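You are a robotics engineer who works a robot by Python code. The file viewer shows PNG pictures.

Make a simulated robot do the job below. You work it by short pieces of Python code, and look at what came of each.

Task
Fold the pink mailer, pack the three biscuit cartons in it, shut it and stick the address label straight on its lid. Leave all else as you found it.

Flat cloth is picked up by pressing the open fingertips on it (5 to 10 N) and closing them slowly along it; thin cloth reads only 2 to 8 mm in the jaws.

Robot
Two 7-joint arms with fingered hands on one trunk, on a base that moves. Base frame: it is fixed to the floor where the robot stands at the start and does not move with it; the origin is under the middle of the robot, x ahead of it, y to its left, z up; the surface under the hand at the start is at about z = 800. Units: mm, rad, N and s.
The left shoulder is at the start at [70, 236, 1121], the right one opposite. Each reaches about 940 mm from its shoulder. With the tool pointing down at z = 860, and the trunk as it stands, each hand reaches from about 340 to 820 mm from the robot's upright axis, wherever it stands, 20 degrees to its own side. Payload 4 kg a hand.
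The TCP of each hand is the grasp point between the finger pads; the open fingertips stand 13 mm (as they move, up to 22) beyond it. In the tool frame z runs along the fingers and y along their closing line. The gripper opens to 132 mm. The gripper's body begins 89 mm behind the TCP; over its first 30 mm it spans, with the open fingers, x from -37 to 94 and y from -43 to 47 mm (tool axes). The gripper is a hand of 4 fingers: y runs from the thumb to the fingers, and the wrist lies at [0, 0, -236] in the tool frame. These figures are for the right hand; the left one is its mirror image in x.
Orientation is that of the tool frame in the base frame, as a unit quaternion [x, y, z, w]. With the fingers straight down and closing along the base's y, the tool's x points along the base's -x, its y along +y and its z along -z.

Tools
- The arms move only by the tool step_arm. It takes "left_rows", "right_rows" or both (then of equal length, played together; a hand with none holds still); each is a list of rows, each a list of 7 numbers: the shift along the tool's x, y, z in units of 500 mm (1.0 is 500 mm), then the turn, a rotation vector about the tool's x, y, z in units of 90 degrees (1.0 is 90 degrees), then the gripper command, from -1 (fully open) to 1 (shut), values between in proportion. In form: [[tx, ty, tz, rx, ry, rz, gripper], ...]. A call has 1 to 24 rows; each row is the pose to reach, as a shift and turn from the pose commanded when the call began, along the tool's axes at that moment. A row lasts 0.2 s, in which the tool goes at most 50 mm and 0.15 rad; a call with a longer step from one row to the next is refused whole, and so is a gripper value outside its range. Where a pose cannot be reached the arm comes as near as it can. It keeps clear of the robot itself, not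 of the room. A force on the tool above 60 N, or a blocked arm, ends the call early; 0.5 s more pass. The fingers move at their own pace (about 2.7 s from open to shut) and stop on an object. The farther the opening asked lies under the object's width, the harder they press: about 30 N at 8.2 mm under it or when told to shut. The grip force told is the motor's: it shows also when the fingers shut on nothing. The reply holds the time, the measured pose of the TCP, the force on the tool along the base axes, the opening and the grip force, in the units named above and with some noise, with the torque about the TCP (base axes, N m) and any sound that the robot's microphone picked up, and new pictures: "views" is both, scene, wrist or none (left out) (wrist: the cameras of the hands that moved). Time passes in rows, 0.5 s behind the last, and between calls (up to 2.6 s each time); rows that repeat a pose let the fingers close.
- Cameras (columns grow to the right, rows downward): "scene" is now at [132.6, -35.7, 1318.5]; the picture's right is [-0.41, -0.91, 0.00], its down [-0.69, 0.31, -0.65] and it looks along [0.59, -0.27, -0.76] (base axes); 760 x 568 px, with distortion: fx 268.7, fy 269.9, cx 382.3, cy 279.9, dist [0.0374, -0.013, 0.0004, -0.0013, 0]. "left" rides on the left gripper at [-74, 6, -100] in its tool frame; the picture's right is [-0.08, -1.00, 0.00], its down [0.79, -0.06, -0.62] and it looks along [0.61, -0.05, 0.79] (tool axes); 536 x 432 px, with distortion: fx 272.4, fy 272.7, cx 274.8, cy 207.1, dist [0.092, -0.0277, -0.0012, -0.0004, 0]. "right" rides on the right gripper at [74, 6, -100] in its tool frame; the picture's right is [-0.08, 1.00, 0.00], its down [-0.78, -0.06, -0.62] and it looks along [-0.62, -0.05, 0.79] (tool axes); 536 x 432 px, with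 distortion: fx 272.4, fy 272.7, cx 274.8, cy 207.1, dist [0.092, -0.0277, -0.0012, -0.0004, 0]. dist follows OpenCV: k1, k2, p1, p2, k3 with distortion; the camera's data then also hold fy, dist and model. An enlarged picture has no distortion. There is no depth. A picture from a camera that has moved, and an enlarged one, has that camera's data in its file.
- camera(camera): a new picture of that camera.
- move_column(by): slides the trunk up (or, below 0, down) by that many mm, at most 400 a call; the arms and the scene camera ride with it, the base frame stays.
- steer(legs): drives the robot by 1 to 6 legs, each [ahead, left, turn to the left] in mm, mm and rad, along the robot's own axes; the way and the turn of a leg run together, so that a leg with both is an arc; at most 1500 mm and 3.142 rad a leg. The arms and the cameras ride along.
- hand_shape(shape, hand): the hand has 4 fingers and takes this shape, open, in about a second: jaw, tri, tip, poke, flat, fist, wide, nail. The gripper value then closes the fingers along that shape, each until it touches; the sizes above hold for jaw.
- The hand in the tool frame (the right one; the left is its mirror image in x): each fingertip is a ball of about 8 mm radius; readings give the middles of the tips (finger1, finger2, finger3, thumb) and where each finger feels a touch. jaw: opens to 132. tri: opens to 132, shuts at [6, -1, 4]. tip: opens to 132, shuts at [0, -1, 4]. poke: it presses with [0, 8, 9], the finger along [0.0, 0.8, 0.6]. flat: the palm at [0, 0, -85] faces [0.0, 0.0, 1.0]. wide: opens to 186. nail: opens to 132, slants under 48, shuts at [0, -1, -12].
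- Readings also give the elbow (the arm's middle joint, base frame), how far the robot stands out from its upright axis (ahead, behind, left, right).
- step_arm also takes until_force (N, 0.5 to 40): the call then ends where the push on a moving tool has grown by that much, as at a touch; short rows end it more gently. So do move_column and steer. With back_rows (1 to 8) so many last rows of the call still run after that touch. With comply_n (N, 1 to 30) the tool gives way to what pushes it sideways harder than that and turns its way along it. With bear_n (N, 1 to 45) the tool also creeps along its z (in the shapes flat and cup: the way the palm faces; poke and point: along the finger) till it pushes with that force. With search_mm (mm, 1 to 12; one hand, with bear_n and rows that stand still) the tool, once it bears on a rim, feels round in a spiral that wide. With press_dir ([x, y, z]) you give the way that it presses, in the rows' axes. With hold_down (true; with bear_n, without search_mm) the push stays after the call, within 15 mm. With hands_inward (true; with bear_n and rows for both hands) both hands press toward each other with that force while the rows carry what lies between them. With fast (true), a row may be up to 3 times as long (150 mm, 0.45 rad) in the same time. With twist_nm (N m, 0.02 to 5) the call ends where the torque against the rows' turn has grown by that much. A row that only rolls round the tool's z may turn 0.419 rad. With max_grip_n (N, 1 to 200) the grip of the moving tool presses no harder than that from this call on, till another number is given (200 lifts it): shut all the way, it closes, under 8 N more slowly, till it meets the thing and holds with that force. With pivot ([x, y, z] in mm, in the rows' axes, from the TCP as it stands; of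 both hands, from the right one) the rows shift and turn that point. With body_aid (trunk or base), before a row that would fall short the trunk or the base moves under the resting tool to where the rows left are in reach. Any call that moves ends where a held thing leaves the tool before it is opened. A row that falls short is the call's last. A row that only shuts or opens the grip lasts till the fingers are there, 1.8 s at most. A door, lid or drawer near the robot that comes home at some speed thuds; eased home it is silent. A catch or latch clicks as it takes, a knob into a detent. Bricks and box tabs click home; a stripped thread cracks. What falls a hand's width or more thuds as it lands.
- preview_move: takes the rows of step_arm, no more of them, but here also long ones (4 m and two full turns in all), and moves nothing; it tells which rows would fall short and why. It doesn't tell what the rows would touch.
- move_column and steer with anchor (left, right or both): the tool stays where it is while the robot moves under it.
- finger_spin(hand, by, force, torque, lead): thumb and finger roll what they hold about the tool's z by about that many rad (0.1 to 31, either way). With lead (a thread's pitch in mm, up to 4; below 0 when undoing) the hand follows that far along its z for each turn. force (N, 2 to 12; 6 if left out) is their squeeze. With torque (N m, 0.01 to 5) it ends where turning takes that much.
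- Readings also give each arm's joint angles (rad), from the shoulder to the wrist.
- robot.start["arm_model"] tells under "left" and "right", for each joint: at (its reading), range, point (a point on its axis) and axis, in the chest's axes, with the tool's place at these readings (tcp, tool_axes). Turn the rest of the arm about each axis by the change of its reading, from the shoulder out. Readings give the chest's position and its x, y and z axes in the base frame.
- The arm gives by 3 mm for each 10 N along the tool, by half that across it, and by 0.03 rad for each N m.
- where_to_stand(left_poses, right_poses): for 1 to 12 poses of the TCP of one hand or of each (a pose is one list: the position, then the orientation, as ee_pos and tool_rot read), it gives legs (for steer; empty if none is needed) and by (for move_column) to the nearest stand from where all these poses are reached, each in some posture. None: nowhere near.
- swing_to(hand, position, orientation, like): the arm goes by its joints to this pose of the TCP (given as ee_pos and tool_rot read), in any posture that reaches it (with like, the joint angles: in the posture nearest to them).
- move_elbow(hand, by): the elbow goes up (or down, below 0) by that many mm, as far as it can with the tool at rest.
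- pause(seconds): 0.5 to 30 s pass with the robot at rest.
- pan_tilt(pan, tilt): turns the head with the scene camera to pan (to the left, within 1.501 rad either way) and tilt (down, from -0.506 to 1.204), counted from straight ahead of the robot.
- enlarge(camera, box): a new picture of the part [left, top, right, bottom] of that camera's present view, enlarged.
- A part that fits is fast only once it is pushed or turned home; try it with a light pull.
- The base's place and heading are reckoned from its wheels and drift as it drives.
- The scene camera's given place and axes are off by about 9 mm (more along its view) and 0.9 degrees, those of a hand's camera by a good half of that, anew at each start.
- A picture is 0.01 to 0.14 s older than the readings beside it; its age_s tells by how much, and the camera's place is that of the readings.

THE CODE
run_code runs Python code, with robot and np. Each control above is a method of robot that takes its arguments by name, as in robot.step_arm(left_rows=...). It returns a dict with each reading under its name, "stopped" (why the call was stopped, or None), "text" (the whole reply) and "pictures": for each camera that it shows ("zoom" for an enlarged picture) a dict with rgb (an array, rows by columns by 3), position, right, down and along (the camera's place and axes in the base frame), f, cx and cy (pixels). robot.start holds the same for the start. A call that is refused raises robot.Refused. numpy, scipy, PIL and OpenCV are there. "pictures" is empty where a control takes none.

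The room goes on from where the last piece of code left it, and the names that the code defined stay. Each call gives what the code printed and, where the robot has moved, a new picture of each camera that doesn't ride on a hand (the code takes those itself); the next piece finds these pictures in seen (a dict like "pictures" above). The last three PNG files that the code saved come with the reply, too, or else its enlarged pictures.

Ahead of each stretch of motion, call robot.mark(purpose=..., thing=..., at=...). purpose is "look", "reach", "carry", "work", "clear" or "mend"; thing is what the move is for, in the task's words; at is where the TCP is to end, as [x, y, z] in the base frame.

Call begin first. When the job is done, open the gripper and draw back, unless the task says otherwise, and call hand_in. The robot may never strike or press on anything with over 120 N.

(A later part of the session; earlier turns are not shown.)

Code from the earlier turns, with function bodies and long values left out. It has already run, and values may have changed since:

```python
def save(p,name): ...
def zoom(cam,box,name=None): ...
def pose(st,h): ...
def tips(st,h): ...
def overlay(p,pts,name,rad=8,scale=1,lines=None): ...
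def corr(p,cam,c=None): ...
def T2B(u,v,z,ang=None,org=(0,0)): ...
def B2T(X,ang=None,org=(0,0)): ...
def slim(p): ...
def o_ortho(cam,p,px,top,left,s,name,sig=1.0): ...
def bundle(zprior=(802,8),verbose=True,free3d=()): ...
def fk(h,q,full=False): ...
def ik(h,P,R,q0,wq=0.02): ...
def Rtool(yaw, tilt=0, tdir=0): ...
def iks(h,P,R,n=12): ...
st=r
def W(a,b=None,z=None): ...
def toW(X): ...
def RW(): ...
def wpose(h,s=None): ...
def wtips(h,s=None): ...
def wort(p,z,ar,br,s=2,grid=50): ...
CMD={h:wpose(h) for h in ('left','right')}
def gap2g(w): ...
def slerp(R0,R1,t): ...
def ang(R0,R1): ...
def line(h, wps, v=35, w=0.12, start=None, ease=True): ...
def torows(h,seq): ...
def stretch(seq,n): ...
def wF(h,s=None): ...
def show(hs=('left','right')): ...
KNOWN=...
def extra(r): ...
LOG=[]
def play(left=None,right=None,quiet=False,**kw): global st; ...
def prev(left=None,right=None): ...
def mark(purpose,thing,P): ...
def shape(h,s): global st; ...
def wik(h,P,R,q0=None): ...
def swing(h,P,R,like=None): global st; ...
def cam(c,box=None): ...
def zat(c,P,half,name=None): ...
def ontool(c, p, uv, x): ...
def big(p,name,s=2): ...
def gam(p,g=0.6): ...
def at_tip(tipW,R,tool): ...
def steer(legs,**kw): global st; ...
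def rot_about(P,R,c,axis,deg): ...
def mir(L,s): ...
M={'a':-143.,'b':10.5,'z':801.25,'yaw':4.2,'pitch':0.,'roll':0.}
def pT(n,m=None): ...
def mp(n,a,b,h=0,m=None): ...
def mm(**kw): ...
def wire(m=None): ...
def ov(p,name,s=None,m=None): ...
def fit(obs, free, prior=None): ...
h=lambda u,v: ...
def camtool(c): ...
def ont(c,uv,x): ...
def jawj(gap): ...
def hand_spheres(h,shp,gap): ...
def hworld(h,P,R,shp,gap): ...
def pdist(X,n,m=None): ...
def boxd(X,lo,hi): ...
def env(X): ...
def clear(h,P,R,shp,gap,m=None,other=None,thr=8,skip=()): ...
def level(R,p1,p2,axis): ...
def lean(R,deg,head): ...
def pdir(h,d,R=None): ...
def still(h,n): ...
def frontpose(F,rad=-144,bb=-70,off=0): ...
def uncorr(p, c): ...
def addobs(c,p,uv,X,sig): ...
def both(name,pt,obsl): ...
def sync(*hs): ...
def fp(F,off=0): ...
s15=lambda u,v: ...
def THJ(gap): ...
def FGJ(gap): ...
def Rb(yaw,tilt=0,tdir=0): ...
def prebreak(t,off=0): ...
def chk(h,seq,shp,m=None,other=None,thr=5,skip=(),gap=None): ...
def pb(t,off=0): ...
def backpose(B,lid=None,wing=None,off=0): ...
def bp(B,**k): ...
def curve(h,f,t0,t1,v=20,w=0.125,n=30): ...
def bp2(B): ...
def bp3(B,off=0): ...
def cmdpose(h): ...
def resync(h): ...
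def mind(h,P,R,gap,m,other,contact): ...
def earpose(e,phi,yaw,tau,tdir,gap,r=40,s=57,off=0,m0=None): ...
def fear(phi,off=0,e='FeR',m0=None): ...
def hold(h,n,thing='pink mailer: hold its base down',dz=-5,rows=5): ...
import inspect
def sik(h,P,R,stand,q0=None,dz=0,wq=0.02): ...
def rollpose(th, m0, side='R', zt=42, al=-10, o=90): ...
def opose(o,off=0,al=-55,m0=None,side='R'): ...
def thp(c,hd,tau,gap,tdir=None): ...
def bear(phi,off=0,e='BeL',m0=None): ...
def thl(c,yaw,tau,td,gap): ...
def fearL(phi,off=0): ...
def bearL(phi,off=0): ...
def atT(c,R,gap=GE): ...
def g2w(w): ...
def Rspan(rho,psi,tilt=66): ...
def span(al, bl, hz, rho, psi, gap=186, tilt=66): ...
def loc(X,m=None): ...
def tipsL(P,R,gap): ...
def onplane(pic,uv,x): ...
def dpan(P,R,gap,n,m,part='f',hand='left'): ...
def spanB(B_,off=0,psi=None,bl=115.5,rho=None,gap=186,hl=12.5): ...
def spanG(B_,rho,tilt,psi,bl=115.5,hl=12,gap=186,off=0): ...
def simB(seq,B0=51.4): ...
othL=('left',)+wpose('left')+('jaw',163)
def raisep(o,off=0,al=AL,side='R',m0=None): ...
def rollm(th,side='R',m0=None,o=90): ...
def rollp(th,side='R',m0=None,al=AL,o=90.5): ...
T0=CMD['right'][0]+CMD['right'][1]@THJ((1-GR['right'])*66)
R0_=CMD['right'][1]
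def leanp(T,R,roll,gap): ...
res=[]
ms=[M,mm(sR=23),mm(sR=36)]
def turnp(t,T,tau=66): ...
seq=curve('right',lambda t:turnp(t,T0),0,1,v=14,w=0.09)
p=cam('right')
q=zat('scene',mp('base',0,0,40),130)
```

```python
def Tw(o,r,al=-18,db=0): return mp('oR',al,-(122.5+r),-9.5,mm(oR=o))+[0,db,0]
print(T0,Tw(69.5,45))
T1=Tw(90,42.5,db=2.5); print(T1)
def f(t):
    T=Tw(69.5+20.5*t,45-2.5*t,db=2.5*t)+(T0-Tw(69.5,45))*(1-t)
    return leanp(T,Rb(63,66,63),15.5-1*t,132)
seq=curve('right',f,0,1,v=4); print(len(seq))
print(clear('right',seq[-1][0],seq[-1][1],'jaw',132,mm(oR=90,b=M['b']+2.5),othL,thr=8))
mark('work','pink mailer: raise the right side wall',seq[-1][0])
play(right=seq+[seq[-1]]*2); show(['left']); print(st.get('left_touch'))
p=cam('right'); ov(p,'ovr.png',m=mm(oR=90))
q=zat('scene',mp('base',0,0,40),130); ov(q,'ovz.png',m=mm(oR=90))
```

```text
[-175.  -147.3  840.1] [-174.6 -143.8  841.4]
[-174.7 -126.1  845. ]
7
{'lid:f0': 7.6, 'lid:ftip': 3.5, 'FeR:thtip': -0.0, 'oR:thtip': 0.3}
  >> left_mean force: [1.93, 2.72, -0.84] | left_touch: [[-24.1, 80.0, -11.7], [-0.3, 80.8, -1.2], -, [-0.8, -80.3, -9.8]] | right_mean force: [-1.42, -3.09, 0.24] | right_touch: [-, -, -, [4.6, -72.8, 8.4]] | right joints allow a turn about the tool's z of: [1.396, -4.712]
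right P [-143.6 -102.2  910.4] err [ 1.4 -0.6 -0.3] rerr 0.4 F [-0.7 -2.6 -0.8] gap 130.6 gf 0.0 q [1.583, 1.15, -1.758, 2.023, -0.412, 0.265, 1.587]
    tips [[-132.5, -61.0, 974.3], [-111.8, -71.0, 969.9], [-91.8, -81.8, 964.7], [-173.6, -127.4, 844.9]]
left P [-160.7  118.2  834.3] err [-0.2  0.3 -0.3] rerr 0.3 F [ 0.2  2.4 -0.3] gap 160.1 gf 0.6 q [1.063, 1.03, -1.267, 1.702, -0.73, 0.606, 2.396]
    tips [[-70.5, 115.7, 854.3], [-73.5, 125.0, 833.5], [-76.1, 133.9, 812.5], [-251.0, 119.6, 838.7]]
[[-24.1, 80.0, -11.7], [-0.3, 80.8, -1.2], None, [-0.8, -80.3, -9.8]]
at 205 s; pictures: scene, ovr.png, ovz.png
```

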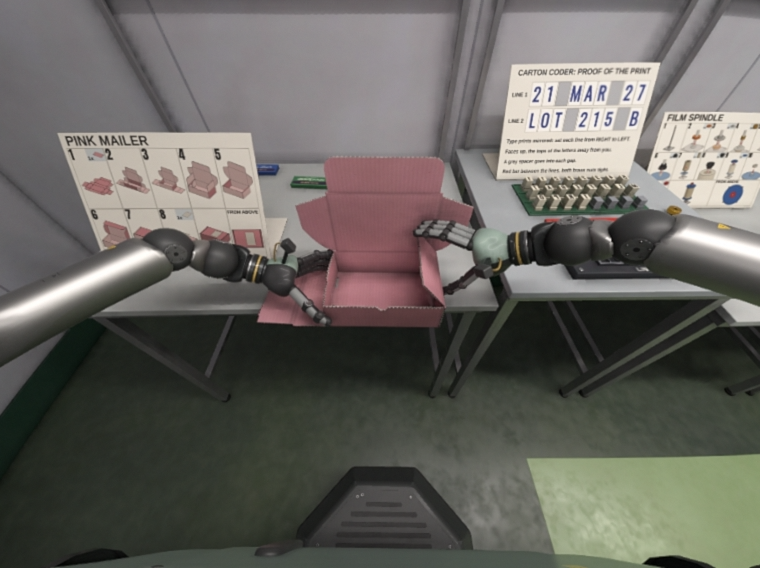

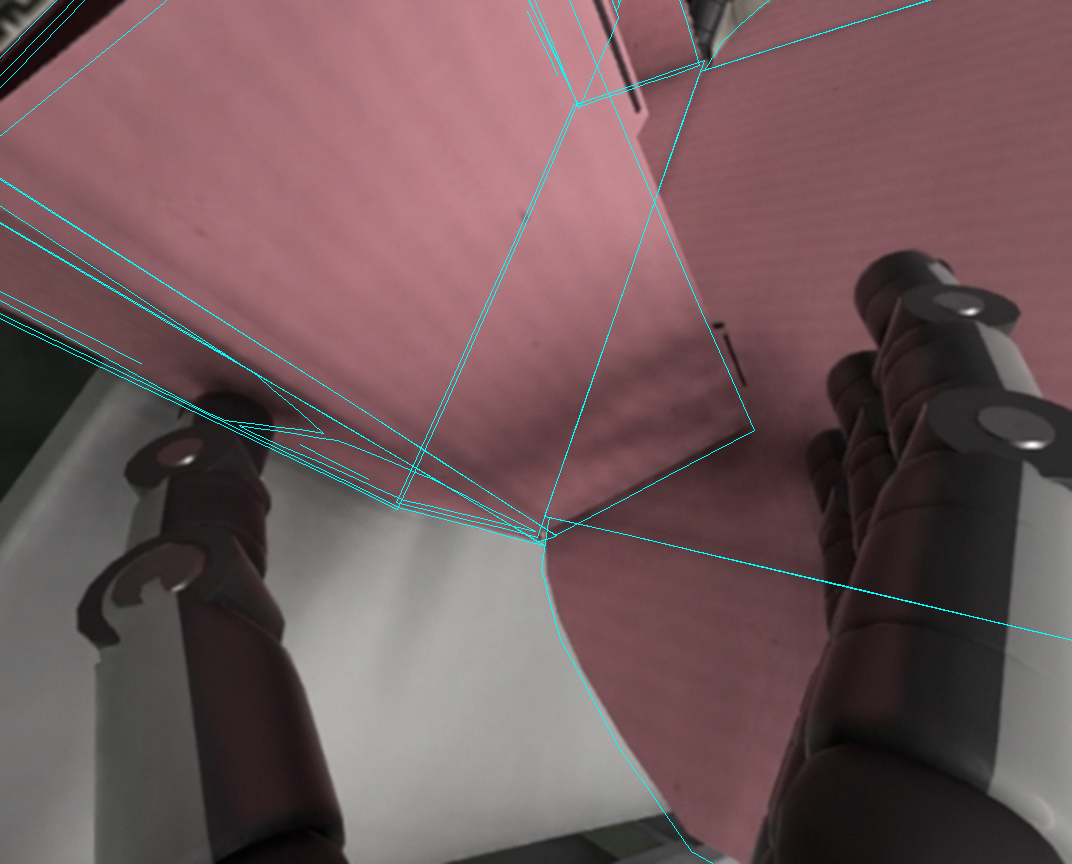

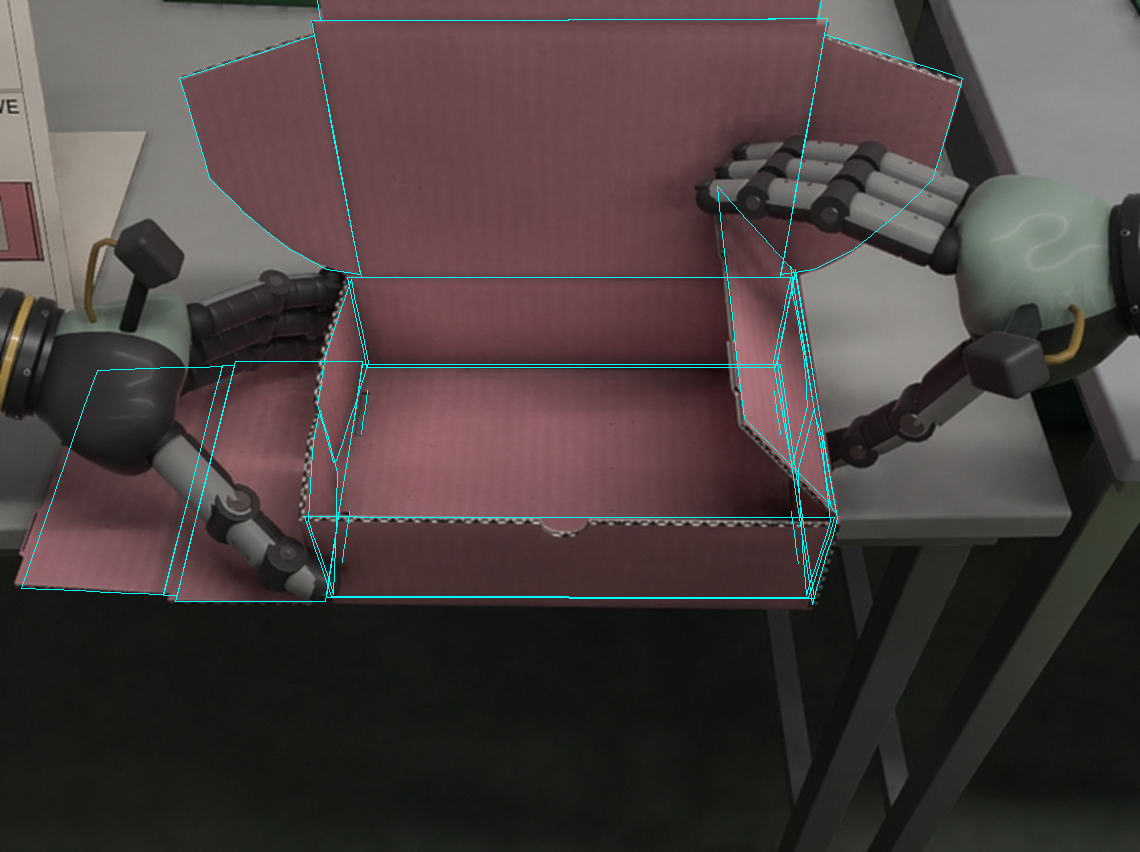

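```python
M.update(oR=88)
fit([(q,s15(833,524),'F',-154.5,-120),(q,s15(303,517),'F',-154.5,120),(q,s15(347,277),'B',154,120),(q,s15(170,599),'oL',-81,198),(q,s15(17,583),'iL',-74,278),
     (q,s15(825,21),'lid',309.5,-112.5),(q,s15(311,20),'lid',309.5,112.5),(p,h(543,535),'oR',81,-198),(p,h(752,427),'iR',74,-278),(q,s15(838,520),'oR',-81,-198),(q,s15(741,425),'iR',-74,-278),(q,s15(815,605),'oR',-81,-122.5)],['a','b','yaw','F','B','lid','oR','sR'])
T1=CMD['right'][0]+CMD['right'][1]@THJ(132); print(loc(T1))
AL=float(loc(T1)[0,0])+3; print(AL)
MR=dict(M); MR['b']+=0.5
def rp(th): return rollp(th,m0=MR,al=AL)
P45,R45,g45=rp(42); T2=P45+R45@THJ((1-g45)*66); print(T2,loc(T2))
def f(t):
    hd=63+27*t; return leanp(T1+(T2-T1)*t,Rb(hd,66-3*t,hd),14.5*(1-t),np.interp(t,[0,0.3,1],[132,128,90]))
s1=curve('right',f,0,1,v=12,w=0.085)
chk('right',s1,'jaw',mm(oR=90),othL,thr=4,skip=[('oR','thtip'),('FeR','thtip')])
s2=line('right',[rp(th) for th in np.linspace(42,92,11)],v=7,w=0.08,start=s1[-1]); print(len(s1),len(s2))
mark('work','pink mailer: roll the right inner wall over the ears',rp(180)[0])
play(right=s1+s2+[s2[-1]]*2); show(['left']); print(st.get('left_touch'))
p=cam('right'); ov(p,'ovr.png',m=rollm(92))
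q=zat('scene',mp('base',0,0,40),130); ov(q,'ovz.png',m=rollm(92))
```

```text
{'a': -158.0, 'b': 4.1, 'yaw': -0.1, 'F': 86.4, 'B': 91.7, 'lid': -1.7, 'oR': 89.7, 'sR': 31.8}
res mm [-0.3 -0.7 -1.1  0.5 -0.2 -0.   1.5  0.2  1.3  1.5  0.9 -0.2 -0.   0.1 -0.1  3.5  0.2 -0.1 -1.1  0.6 -0.6 -1.5 -2.8  0.9]
[[ -16.4 -130.5   42.5]]
-13.447221143768324
[-171.7 -126.7  845.6] [[ -13.4 -131.1   43.1]]
  right 5 [-166.8 -103.2  901.6] {'iR:ftip': 3.5}
  right 6 [-169.5 -104.3  898.9] {'iR:ftip': -0.1}
  right 7 [-171.7 -105.3  896.4] {'iR:ftip': -1.4}
8 10
  >> left_mean force: [0.24, 0.78, -0.96] | left_touch: [[-24.0, 78.8, -18.6], [-0.4, 78.4, -6.2], -, [-0.2, -80.3, -17.3]] | right_mean force: [-0.7, -1.63, 2.99] | right_touch: [[22.6, 38.8, 10.8], [-0.8, 38.9, 11.9], [-24.0, 40.3, 11.3], -] | right joints allow a turn about the tool's z of: [1.92, -4.363]
right P [-172.8  -91.4  867.3] err [-1.2 -0.4  0.3] rerr 0.2 F [-0.  -1.1  2.3] gap 69.8 gf 0.1 q [1.85, 0.794, -1.92, 1.871, -0.866, 0.382, 1.196]
    tips [[-195.7, -51.9, 886.1], [-172.4, -52.3, 884.8], [-148.7, -50.4, 885.7], [-173.6, -127.2, 841.2]]
left P [-161.   117.8  834. ] err [-0.4 -0.1 -0.6] rerr 0.2 F [-0.5  0.  -0.3] gap 160.5 gf 0.7 q [1.059, 1.028, -1.271, 1.7, -0.726, 0.606, 2.391]
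    tips [[-70.8, 115.3, 854.1], [-73.2, 125.6, 833.3], [-76.4, 133.6, 812.3], [-252.9, 118.8, 839.4]]
[[-24.0, 78.8, -18.6], [-0.4, 78.4, -6.2], None, [-0.2, -80.3, -17.3]]
at 209 s; pictures: scene, ovr.png, ovz.png
```

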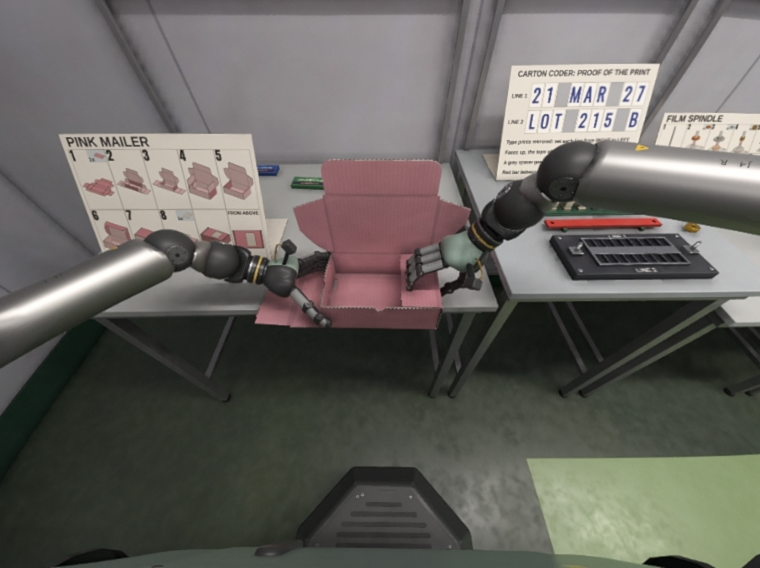

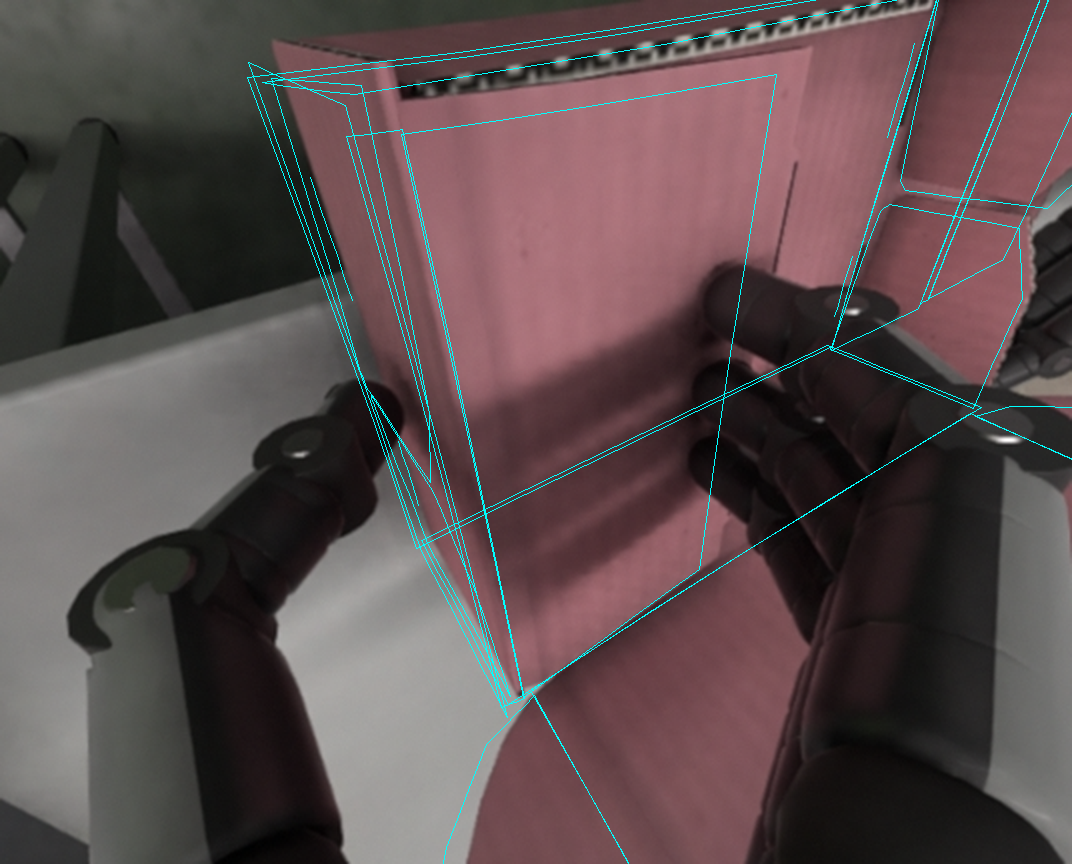

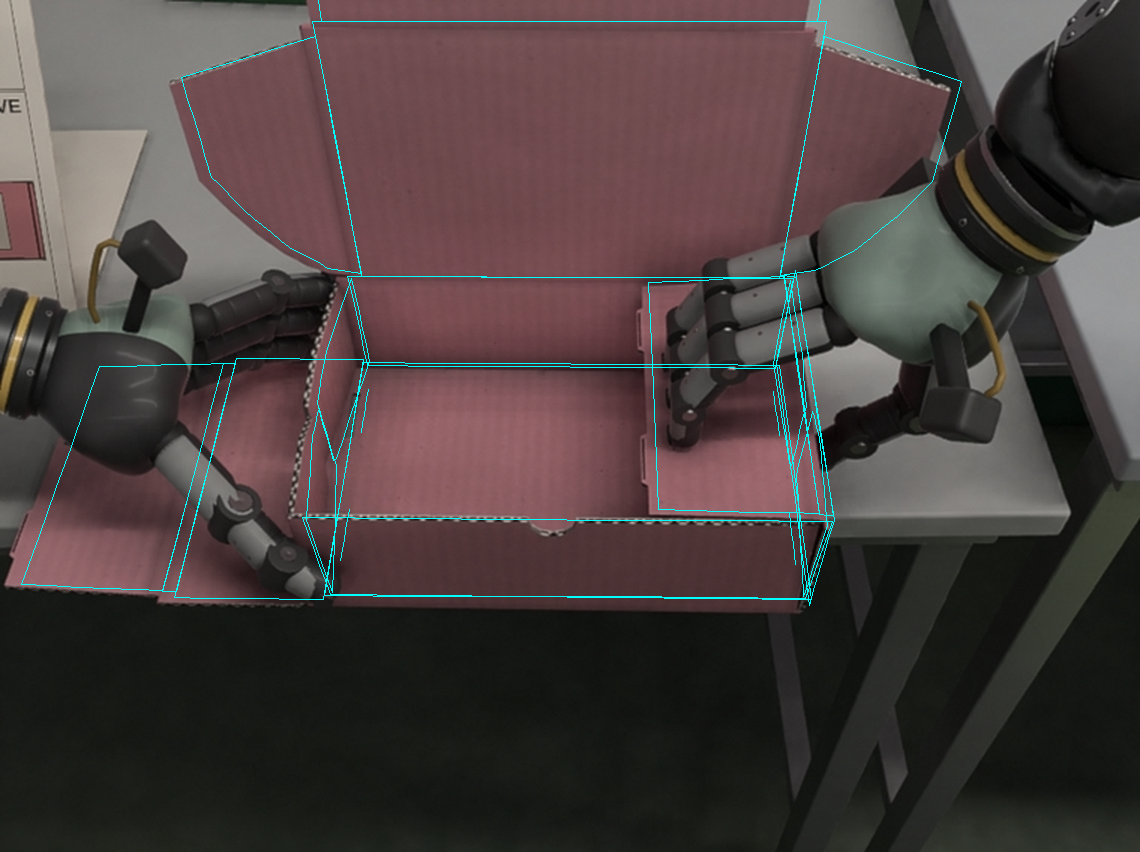

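```python
M.update(rollm(92))
fit([(q,s15(292,516),'F',-154.5,120),(q,s15(336,279),'B',154,120),(q,s15(159,601),'oL',-81,198),(q,s15(5,585),'iL',-74,278),
     (q,s15(817,30),'lid',309.5,-112.5),(q,s15(301,26),'lid',309.5,112.5),(p,h(385,62),'oR',-81,-198),(p,h(810,48),'iR',-74,-278),(p,h(276,40),'oR',-81,-122.5),(q,s15(650,514),'iR',-74,-278),(q,s15(641,287),'iR',74,-278),(q,s15(803,612),'oR',-81,-122.5),(p,h(520,692),'oR',81,-198)],['a','b','yaw','F','B','lid','oR','sR'])
print(loc(wtips('right')).round(1))
MR=dict(M); AL=float(loc(wtips('right'))[3,0])
for th in (92,100,130,150): 
    P_,R_,g_=rp(th); print(th,P_.round(1),round((1-g_)*66,1),loc([P_+R_@THJ((1-g_)*66),P_+R_@FGJ((1-g_)*66)]).round(1).tolist(),clear('right',P_,R_,'jaw',(1-g_)*66,rollm(th),othL,thr=8))
```

```text
{'a': -161.1, 'b': 9.9, 'yaw': -0.5, 'F': 88.8, 'B': 91.8, 'lid': -1.1, 'oR': 89.5, 'sR': 78.7}
res mm [-1.5 -0.2  0.8  0.1  1.3  0.   1.9  0.8 -0.4 -0.4 -0.9  0.3 -0.4 -0.1 -0.4 -0.1 -0.9 -0.7 -1.6  0.2 -0.5 -0.8 -2.8 -0.  -0.1  3.1]
[[ -34.1  -62.7   84.1]
 [ -10.8  -62.9   82.8]
 [  12.9  -60.8   83.7]
 [ -11.4 -137.5   38.7]]
92 [-173.2  -85.7  867. ] 68.4 [[-11.4, -131.7, 38.2], [-11.4, -57.8, 82.9]] {'FeR:th0': 7.3, 'FeR:thtip': -0.7, 'BeR:thtip': 7.5, 'oR:th0': 7.9, 'oR:thtip': -0.1, 'iR:ftip': -0.8}
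100 [-173.2  -85.1  862. ] 65.1 [[-11.4, -131.7, 36.9], [-11.4, -57.3, 74.1]] {'FeR:th0': 6.9, 'FeR:thtip': -0.6, 'BeR:thtip': 7.5, 'oR:th0': 7.5, 'oR:thtip': -0.1, 'iR:ftip': -0.7}
130 [-173.3  -88.1  845.8] 49.3 [[-11.4, -131.7, 33.1], [-11.4, -65.5, 45.3]] {'FeR:th0': 5.6, 'FeR:thtip': -0.6, 'BeR:thtip': 7.6, 'oR:th0': 6.2, 'oR:thtip': -0.0, 'iR:ftip': -0.2}
150 [-173.3  -95.4  840.8] 32.5 [[-11.4, -131.7, 33.1], [-11.4, -81.2, 35.1]] {'FeR:th0': 5.2, 'FeR:thtip': -0.6, 'BeR:thtip': 7.6, 'oR:th0': 5.8, 'oR:thtip': -0.0, 'iR:ftip': 0.0}
at 209 s; pictures: none, as the robot has not moved
```

```python
MR=dict(M); MR['b']-=3
def rollp(th,side='R',m0=None,al=AL,o=90.5,r0=56):
    s=1 if side=='R' else -1; m=rollm(th,side,m0,o)
    zt=np.interp(th,[60,125],[43,33]); r=np.interp(th,[130,180],[r0,42])
    T=mp('o'+side,al,-s*(122.5+zt),-9.5,m); Fp=mp('i'+side,al,-s*(205+r),-9.5,m)
    d=Fp-T; gap=np.linalg.norm(d)-18; hd=m['yaw']+s*90
    u=np.array([np.cos(np.radians(hd)),np.sin(np.radians(hd)),0]); tau=np.degrees(np.arctan2(d[2],d@u))
    R=Rtool(hd,tau,hd); return at_tip(T,R,THJ(max(gap,0))),R,gap2g(gap)
def rp(th): return rollp(th,m0=MR,al=AL,r0=54)
s2=line('right',[rp(th) for th in np.linspace(100,150,11)],v=4,w=0.06); print(len(s2))
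play(right=s2+[s2[-1]]*2); show(['left']); print(st.get('left_touch'))
p=cam('right'); ov(p,'ovr.png',m=rollm(150))
q=zat('scene',mp('base',0,0,40),130); ov(q,'ovz.png',m=rollm(150))
pl=cam('left'); ov(pl,'ovl.png',m=rollm(150))
```

```text
10
  >> left_mean force: [0.07, -0.39, -0.14] | left_touch: [[-24.1, 78.0, -17.9], [-1.6, 79.0, -6.4], -, [-1.1, -80.1, -16.6]] | right_mean force: [-0.06, 0.32, 0.66] | right_touch: [[22.6, 18.4, 7.9], [-0.1, 18.1, 7.9], [-23.0, 18.3, 7.6], [-0.1, -16.7, 2.6]] | right joints allow a turn about the tool's z of: [1.745, -4.538]
right P [-172.2  -98.5  841.8] err [1.2 0.3 0.5] rerr 0.4 F [ 0.1 -1.3  0. ] gap 34.8 gf 10.4 q [1.958, 0.435, -2.018, 1.777, -1.159, 0.304, 1.34]
    tips [[-194.3, -73.1, 838.8], [-172.2, -73.4, 838.7], [-148.5, -73.9, 837.8], [-172.0, -122.3, 837.5]]
left P [-160.9  118.3  834.1] err [-0.3  0.5 -0.5] rerr 0.3 F [-0.9  1.4  0.8] gap 160.5 gf 0.7 q [1.063, 1.03, -1.269, 1.703, -0.73, 0.606, 2.396]
    tips [[-70.6, 115.8, 854.1], [-73.1, 126.1, 833.3], [-76.3, 134.0, 812.3], [-252.8, 119.4, 839.6]]
[[-24.1, 78.0, -17.9], [-1.6, 79.0, -6.4], None, [-1.1, -80.1, -16.6]]
at 213 s; pictures: scene, ovr.png, ovz.png, ovl.png
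```

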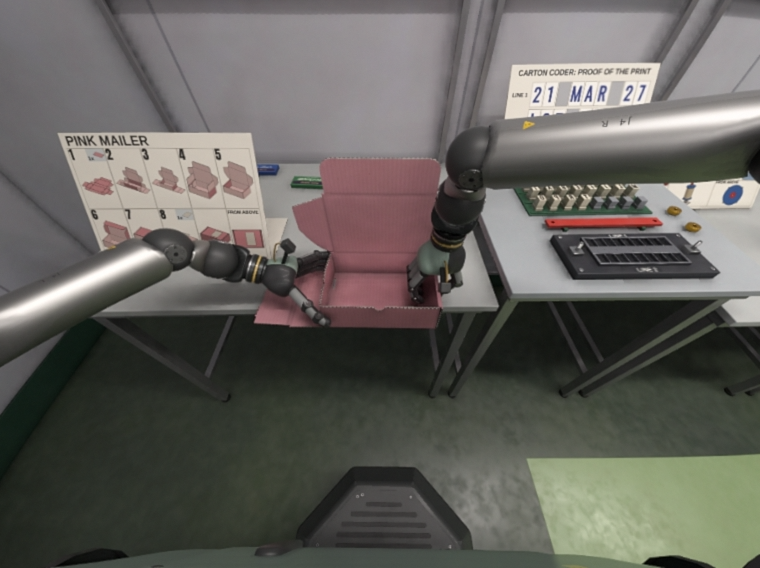

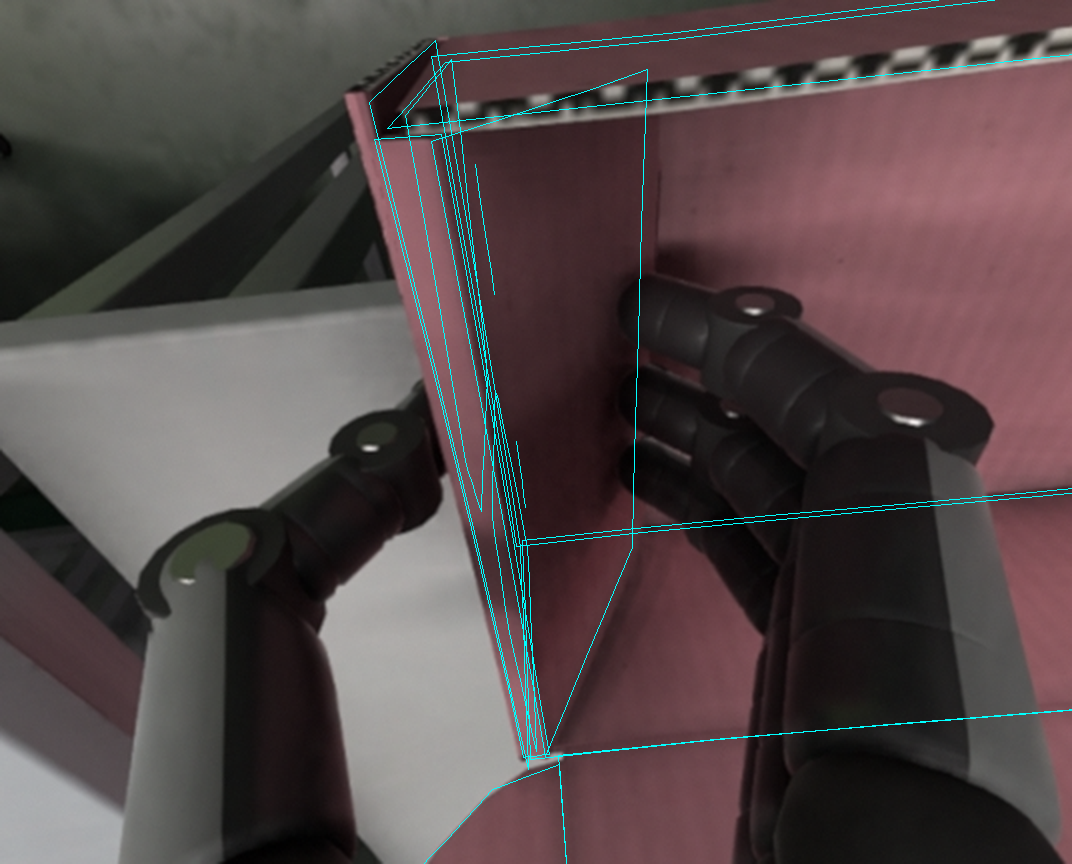

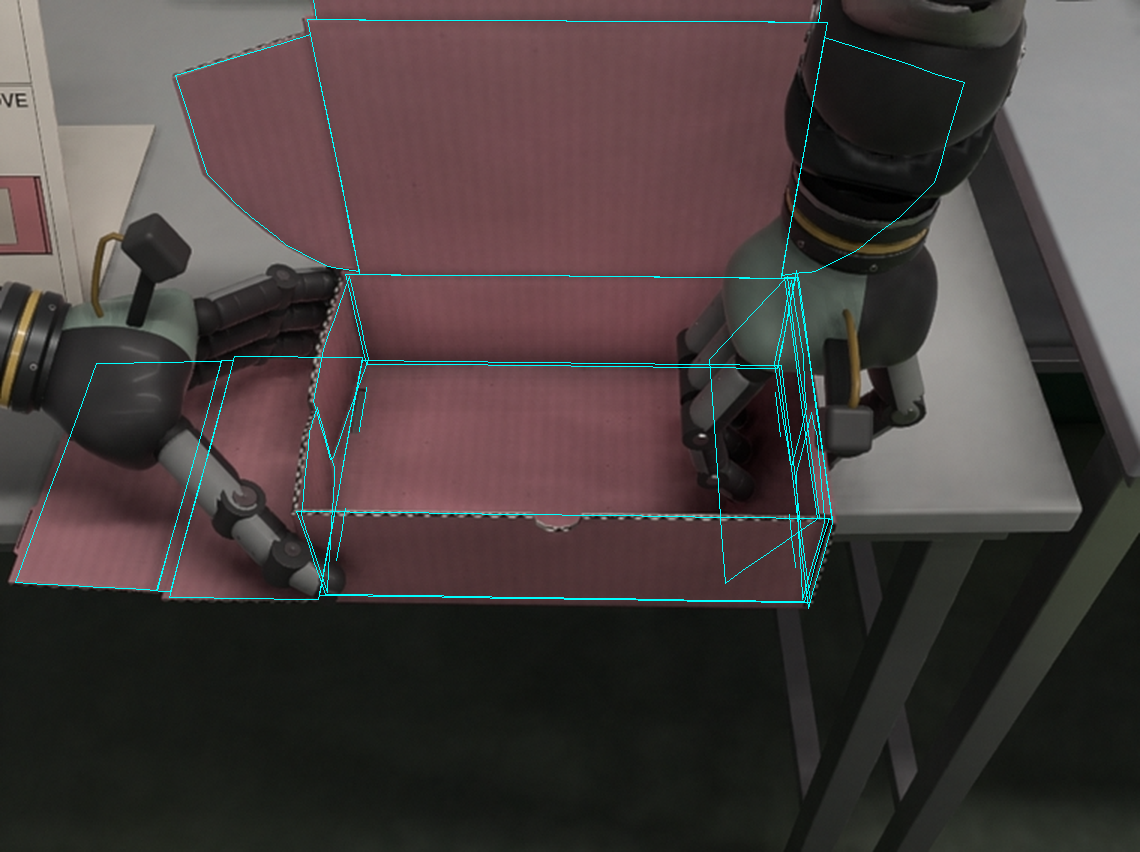

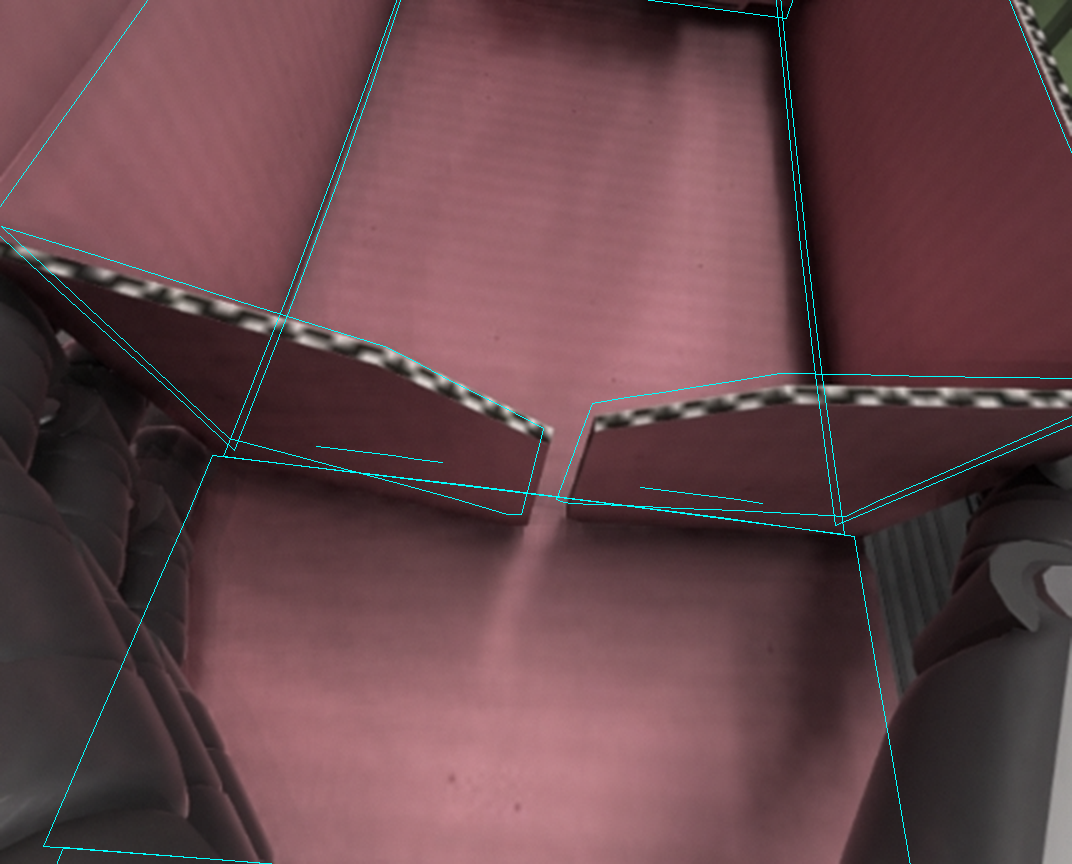

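```python
MR['b']=9.0
s2=line('right',[rp(th) for th in np.linspace(155,180,6)],v=2,w=0.06); print(len(s2))
e=s2[-1]; s2+=[(e[0],e[1],gap2g(4)),(e[0],e[1],gap2g(2)),(e[0],e[1],gap2g(2)),(e[0],e[1],gap2g(2))]
play(right=s2); show(['left']); print(st['text'][-900:])
p=cam('right'); ov(p,'ovr.png',m=rollm(180))
q=zat('scene',mp('base',0,-90,40),60); save(q,'z.png')
```

```text
7
  >> left_mean force: [1.26, 2.66, -0.13] | left_touch: [[-23.4, 78.3, -18.9], [-0.2, 78.8, -6.8], -, [-1.5, -80.4, -17.8]] | right_mean force: [-1.23, -2.83, 0.37] | right_touch: [[22.7, 4.7, 4.6], [-0.2, 4.5, 4.9], [-23.4, 4.8, 4.1], [-0.4, -3.7, 1.6]] | right joints allow a turn about the tool's z of: [1.745, -4.538]
right P [-173.  -108.4  838.9] err [ 0.4 -0.3 -0.4] rerr 0.2 F [-1.3 -2.5  0.2] gap 11.1 gf 29.7 q [1.979, 0.379, -2.054, 1.761, -1.199, 0.304, 1.354]
    tips [[-195.7, -97.2, 835.9], [-173.1, -97.1, 834.8], [-150.7, -98.3, 834.7], [-172.8, -119.2, 837.7]]
left P [-160.5  119.3  833.7] err [ 0.   1.4 -0.9] rerr 0.4 F [-0.   3.4 -0.9] gap 160.8 gf 0.0 q [1.061, 1.03, -1.269, 1.7, -0.728, 0.607, 2.393]
    tips [[-70.3, 117.1, 853.7], [-72.7, 127.3, 832.8], [-76.0, 135.2, 811.8], [-251.9, 120.8, 839.3]]
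89.1, -443.6, 838.9]
right_tool_rot: [0.184, 0.983, -0.009, -0.002]
right_contact_force: [-2.1, -1.9, 0.2]
right_mean force: [-1.23, -2.83, 0.37]
right_moment: [0.01, -0.07, -0.05]
right_finger_gap: 11.1
right_finger_force: 29.7
right_shape: jaw
right_fingertips: [[22.8, 11.1, 2.8], [0.2, 11.4, 3.9], [-22.2, 10.3, 4.0], [-0.2, -10.8, 1.4]]
right_touch: [[22.7, 4.7, 4.6], [-0.2, 4.5, 4.9], [-23.4, 4.8, 4.1], [-0.4, -3.7, 1.6]]
right_joint angles: [1.979, 0.379, -2.054, 1.761, -1.199, 0.304, 1.354]
right_elbow: [-27.9, -608.1, 1245.3]
right joints allow a turn about the tool's z of: [1.745, -4.538]
trunk travel left (down, up): [-605.0, 335.0]
robot x, y, heading: [-266.7, -158.8, -0.359]
stands out: [639.0, 288.0, 596.0, 412.0]
chest position: [-259.4, -155.0, 1124.9]
chest axes: [[0.9344, -0.3561, -0.0038], [0.3561, 0.9344, -0.0009], [0.0039, -0.0005, 1.0]]
head pan, tilt: [0.002, 0.878]
at 215 s; pictures: scene, ovr.png, z.png
```

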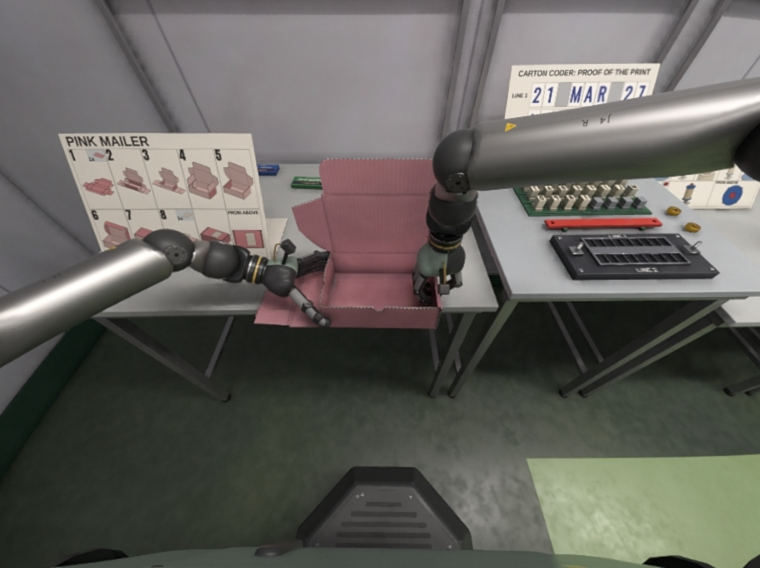

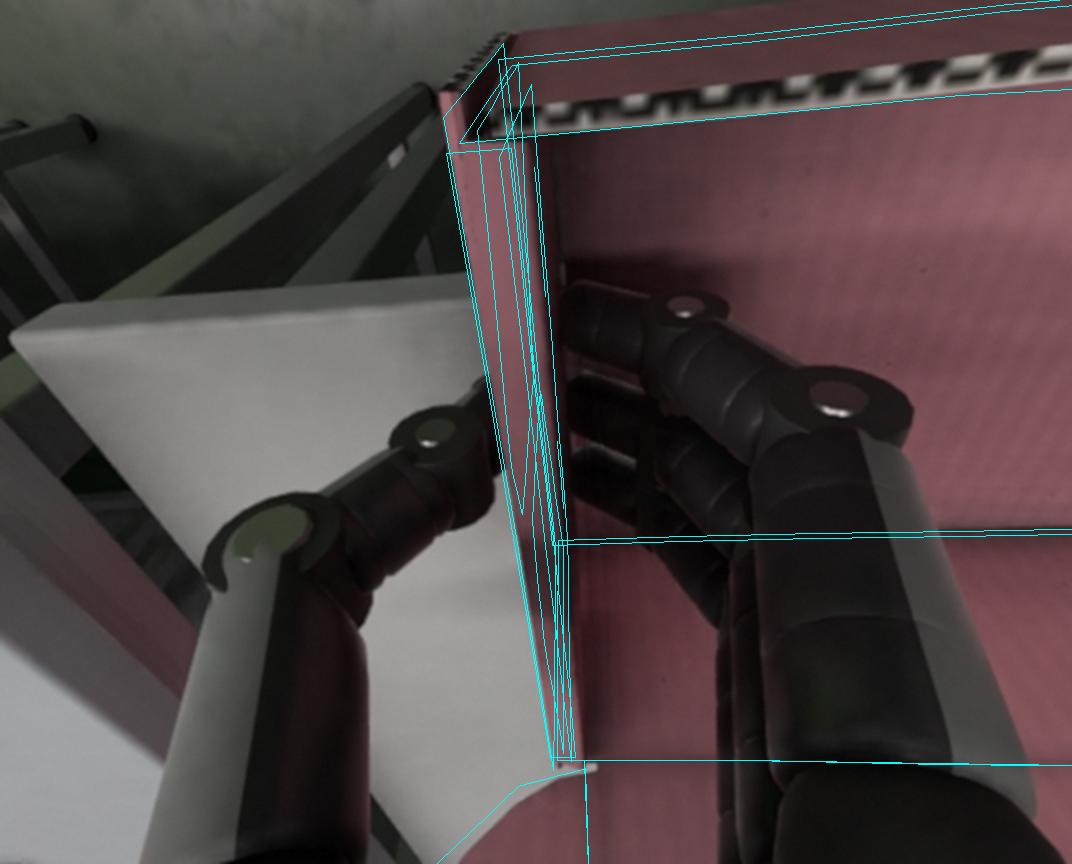

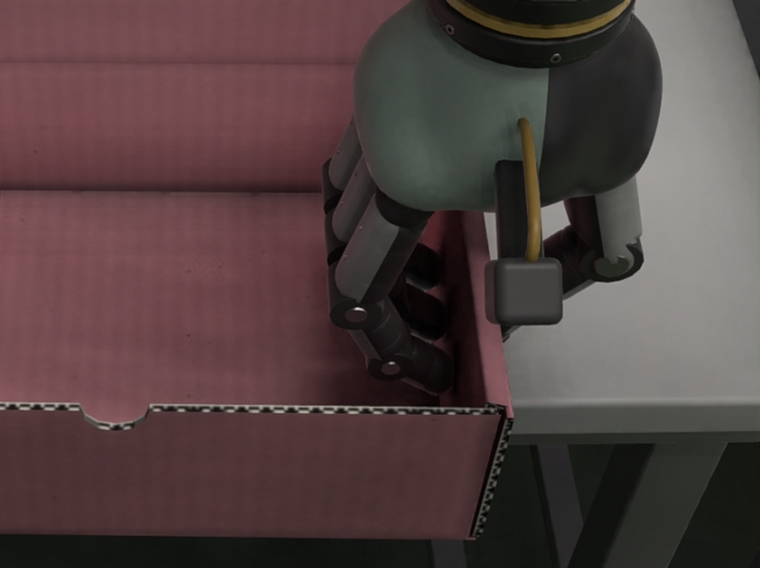

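```python
z=cam('right',[220,30,330,160]); save(gam(z,0.55),'z.png') if isinstance(gam(z,0.55),dict) else None
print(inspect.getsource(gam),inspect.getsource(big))
z2=cam('right',[240,230,340,400]); save(gam(z2,0.55),'z2.png')
print([l.get('sound') or [k for k in l if 'sound' in k or 'hear' in k] for l in LOG[-4:]], KNOWN)
```

```text
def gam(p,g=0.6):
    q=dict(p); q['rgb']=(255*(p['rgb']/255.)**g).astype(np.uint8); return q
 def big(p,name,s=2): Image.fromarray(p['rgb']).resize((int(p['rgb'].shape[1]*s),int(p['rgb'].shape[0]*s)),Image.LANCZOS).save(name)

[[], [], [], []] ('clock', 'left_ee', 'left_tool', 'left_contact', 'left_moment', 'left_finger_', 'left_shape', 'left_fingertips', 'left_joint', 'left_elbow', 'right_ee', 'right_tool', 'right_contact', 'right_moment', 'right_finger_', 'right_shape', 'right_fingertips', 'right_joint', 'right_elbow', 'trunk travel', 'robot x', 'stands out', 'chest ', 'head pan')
at 215 s; pictures: z.png, z2.png
```

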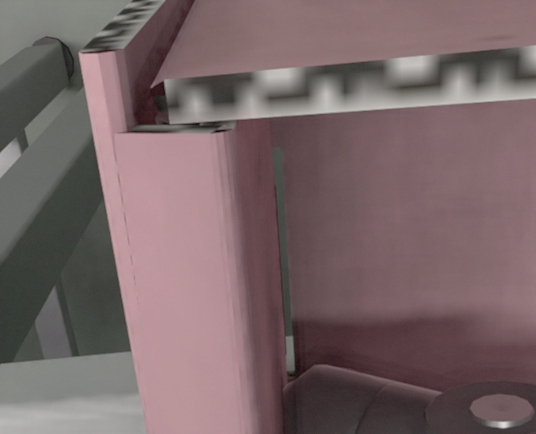

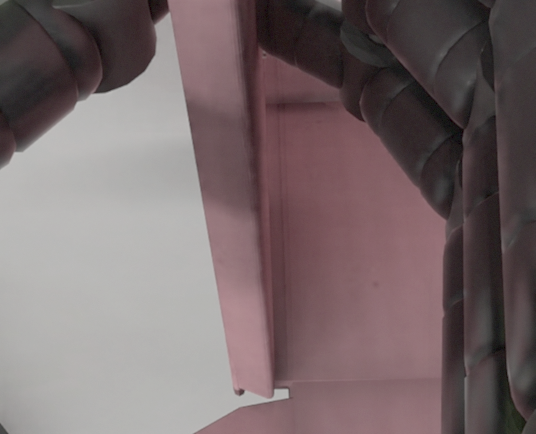

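```python
Pc,Rc_=CMD['right']; Tc=Pc+Rc_@np.array([0,-12,2.5]); ax=pT('base')[0][:,0]
def rock(d,dz=0):
    P_,R_=rot_about(Pc,Rc_,Tc,ax,-d); return P_+[0,-0.8*min(1,d/8),dz],R_,gap2g(1)
P_,R_,_=rock(20); print(R_[:,2],loc([P_+R_@FGJ(8),P_+R_@THJ(8)]).round(1),clear('right',P_,R_,'jaw',8,rollm(180),othL,thr=8))
seq=[rock(d,-3*d/20) for d in (3,7,11,15,18,20,20,20)]
mark('work','pink mailer: press the right inner wall down till its tabs click',seq[-1][0])
play(right=seq); show(['left'])
z=cam('right',[180,0,380,200]); save(gam(z,0.55),'z.png')
p=cam('right'); big(gam(p,0.7),'r.png')
```

```text
[-0.  -0.4 -0.9] [[ -11.4 -109.6   23.9]
 [ -11.4 -133.6   33.8]] {'FeR:ftip': 3.0, 'FeR:th0': 4.8, 'FeR:thtip': 1.3, 'BeR:ftip': 3.0, 'oR:ftip': 3.7, 'oR:th0': 5.4, 'oR:thtip': 1.8, 'iR:f0': 6.7, 'iR:ftip': -3.8}
  >> left_mean force: [1.26, 2.38, -0.59] | left_touch: [[-23.9, 78.0, -19.1], [-1.4, 79.0, -8.6], -, [-1.1, -80.5, -19.0]] | right_mean force: [-1.16, 1.36, 11.77] | right_touch: [[23.6, 4.6, 3.9], [-0.2, 4.9, 4.8], [-23.3, 3.9, 4.8], [0.1, -6.9, 1.1]] | right joints allow a turn about the tool's z of: [1.571, -4.538]
right P [-172.5 -107.6  836.7] err [0.9 1.2 4.6] rerr 0.5 F [-1.2  1.  11. ] gap 10.2 gf 29.7 q [2.051, 0.014, -2.244, 1.602, -1.283, 0.433, 1.424]
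    tips [[-196.0, -100.1, 830.5], [-172.3, -99.9, 830.8], [-149.2, -100.4, 830.4], [-172.5, -122.2, 837.9]]
left P [-160.4  120.1  834.3] err [ 0.2  2.2 -0.3] rerr 0.3 F [-0.2  3.3  0.6] gap 160.7 gf 0.4 q [1.061, 1.026, -1.271, 1.698, -0.728, 0.606, 2.393]
    tips [[-70.1, 118.0, 854.3], [-72.6, 128.2, 833.5], [-75.9, 136.1, 812.5], [-251.8, 121.5, 839.8]]
at 217 s; pictures: scene, z.png, r.png
```

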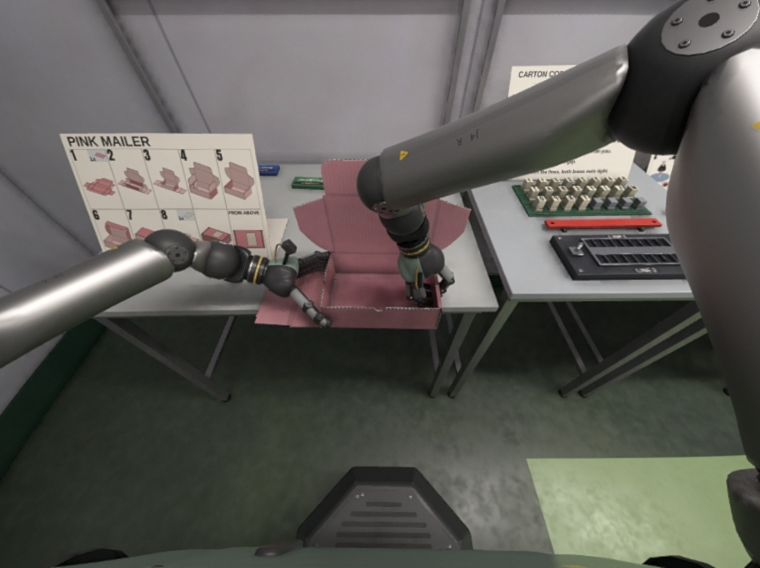

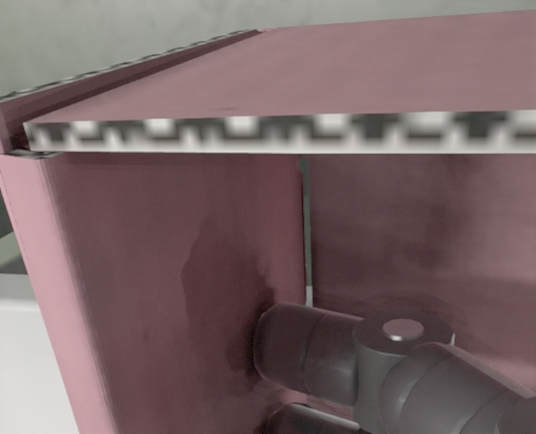

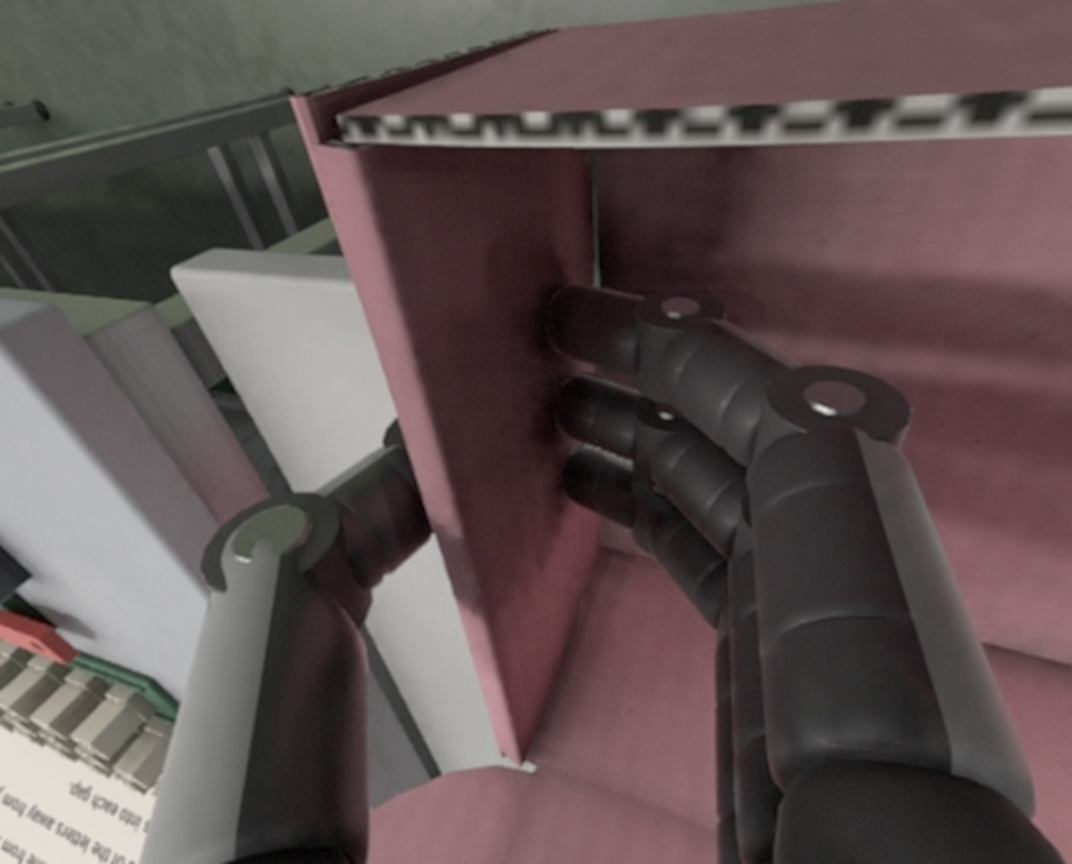

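```python
z=cam('right',[250,65,350,155]); big(gam(z,0.5),'z.png',2)
z2=cam('right',[130,35,220,107]); big(gam(z2,0.6),'z2.png',2)
z3=cam('right',[220,260,340,400]); big(gam(z3,0.5),'z3.png',2)
print(st['text'])
```

```text
clock: 216.8
left_ee_pos: [282.4, -234.6, 834.3]
left_tool_rot: [0.681, 0.504, -0.436, 0.304]
left_contact_force: [1.0, 3.2, 0.6]
left_mean force: [1.26, 2.38, -0.59]
left_moment: [-0.03, 0.04, 0.03]
left_finger_gap: 160.7
left_finger_force: 0.4
left_shape: wide
left_fingertips: [[-23.1, 89.5, -3.5], [0.2, 88.1, -3.7], [22.7, 85.8, -1.8], [-0.2, -91.3, -7.0]]
left_touch: [[-23.9, 78.0, -19.1], [-1.4, 79.0, -8.6], -, [-1.1, -80.5, -19.0]]
left_joint angles: [1.061, 1.026, -1.271, 1.698, -0.728, 0.606, 2.393]
left_elbow: [158.4, 236.2, 1034.0]
right_ee_pos: [189.8, -443.0, 836.7]
right_tool_rot: [0.184, 0.967, -0.174, -0.033]
right_contact_force: [-0.8, 1.4, 11.0]
right_mean force: [-1.16, 1.36, 11.77]
right_moment: [0.26, -0.14, 0.01]
right_finger_gap: 10.2
right_finger_force: 29.7
right_shape: jaw
right_fingertips: [[23.6, 9.0, 3.3], [-0.1, 9.3, 2.8], [-23.3, 9.2, 3.3], [-0.2, -14.1, 4.0]]
right_touch: [[23.6, 4.6, 3.9], [-0.2, 4.9, 4.8], [-23.3, 3.9, 4.8], [0.1, -6.9, 1.1]]
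right_joint angles: [2.051, 0.014, -2.244, 1.602, -1.283, 0.433, 1.424]
right_elbow: [19.5, -492.2, 1271.1]
right joints allow a turn about the tool's z of: [1.571, -4.538]
trunk travel left (down, up): [-605.0, 335.0]
robot x, y, heading: [-266.7, -158.8, -0.359]
stands out: [639.0, 288.0, 596.0, 305.0]
chest position: [-260.4, -154.5, 1126.7]
chest axes: [[0.9345, -0.356, -0.0026], [0.356, 0.9345, -0.0021], [0.0032, 0.001, 1.0]]
head pan, tilt: [0.002, 0.878]
at 217 s; pictures: z.png, z2.png, z3.png
```

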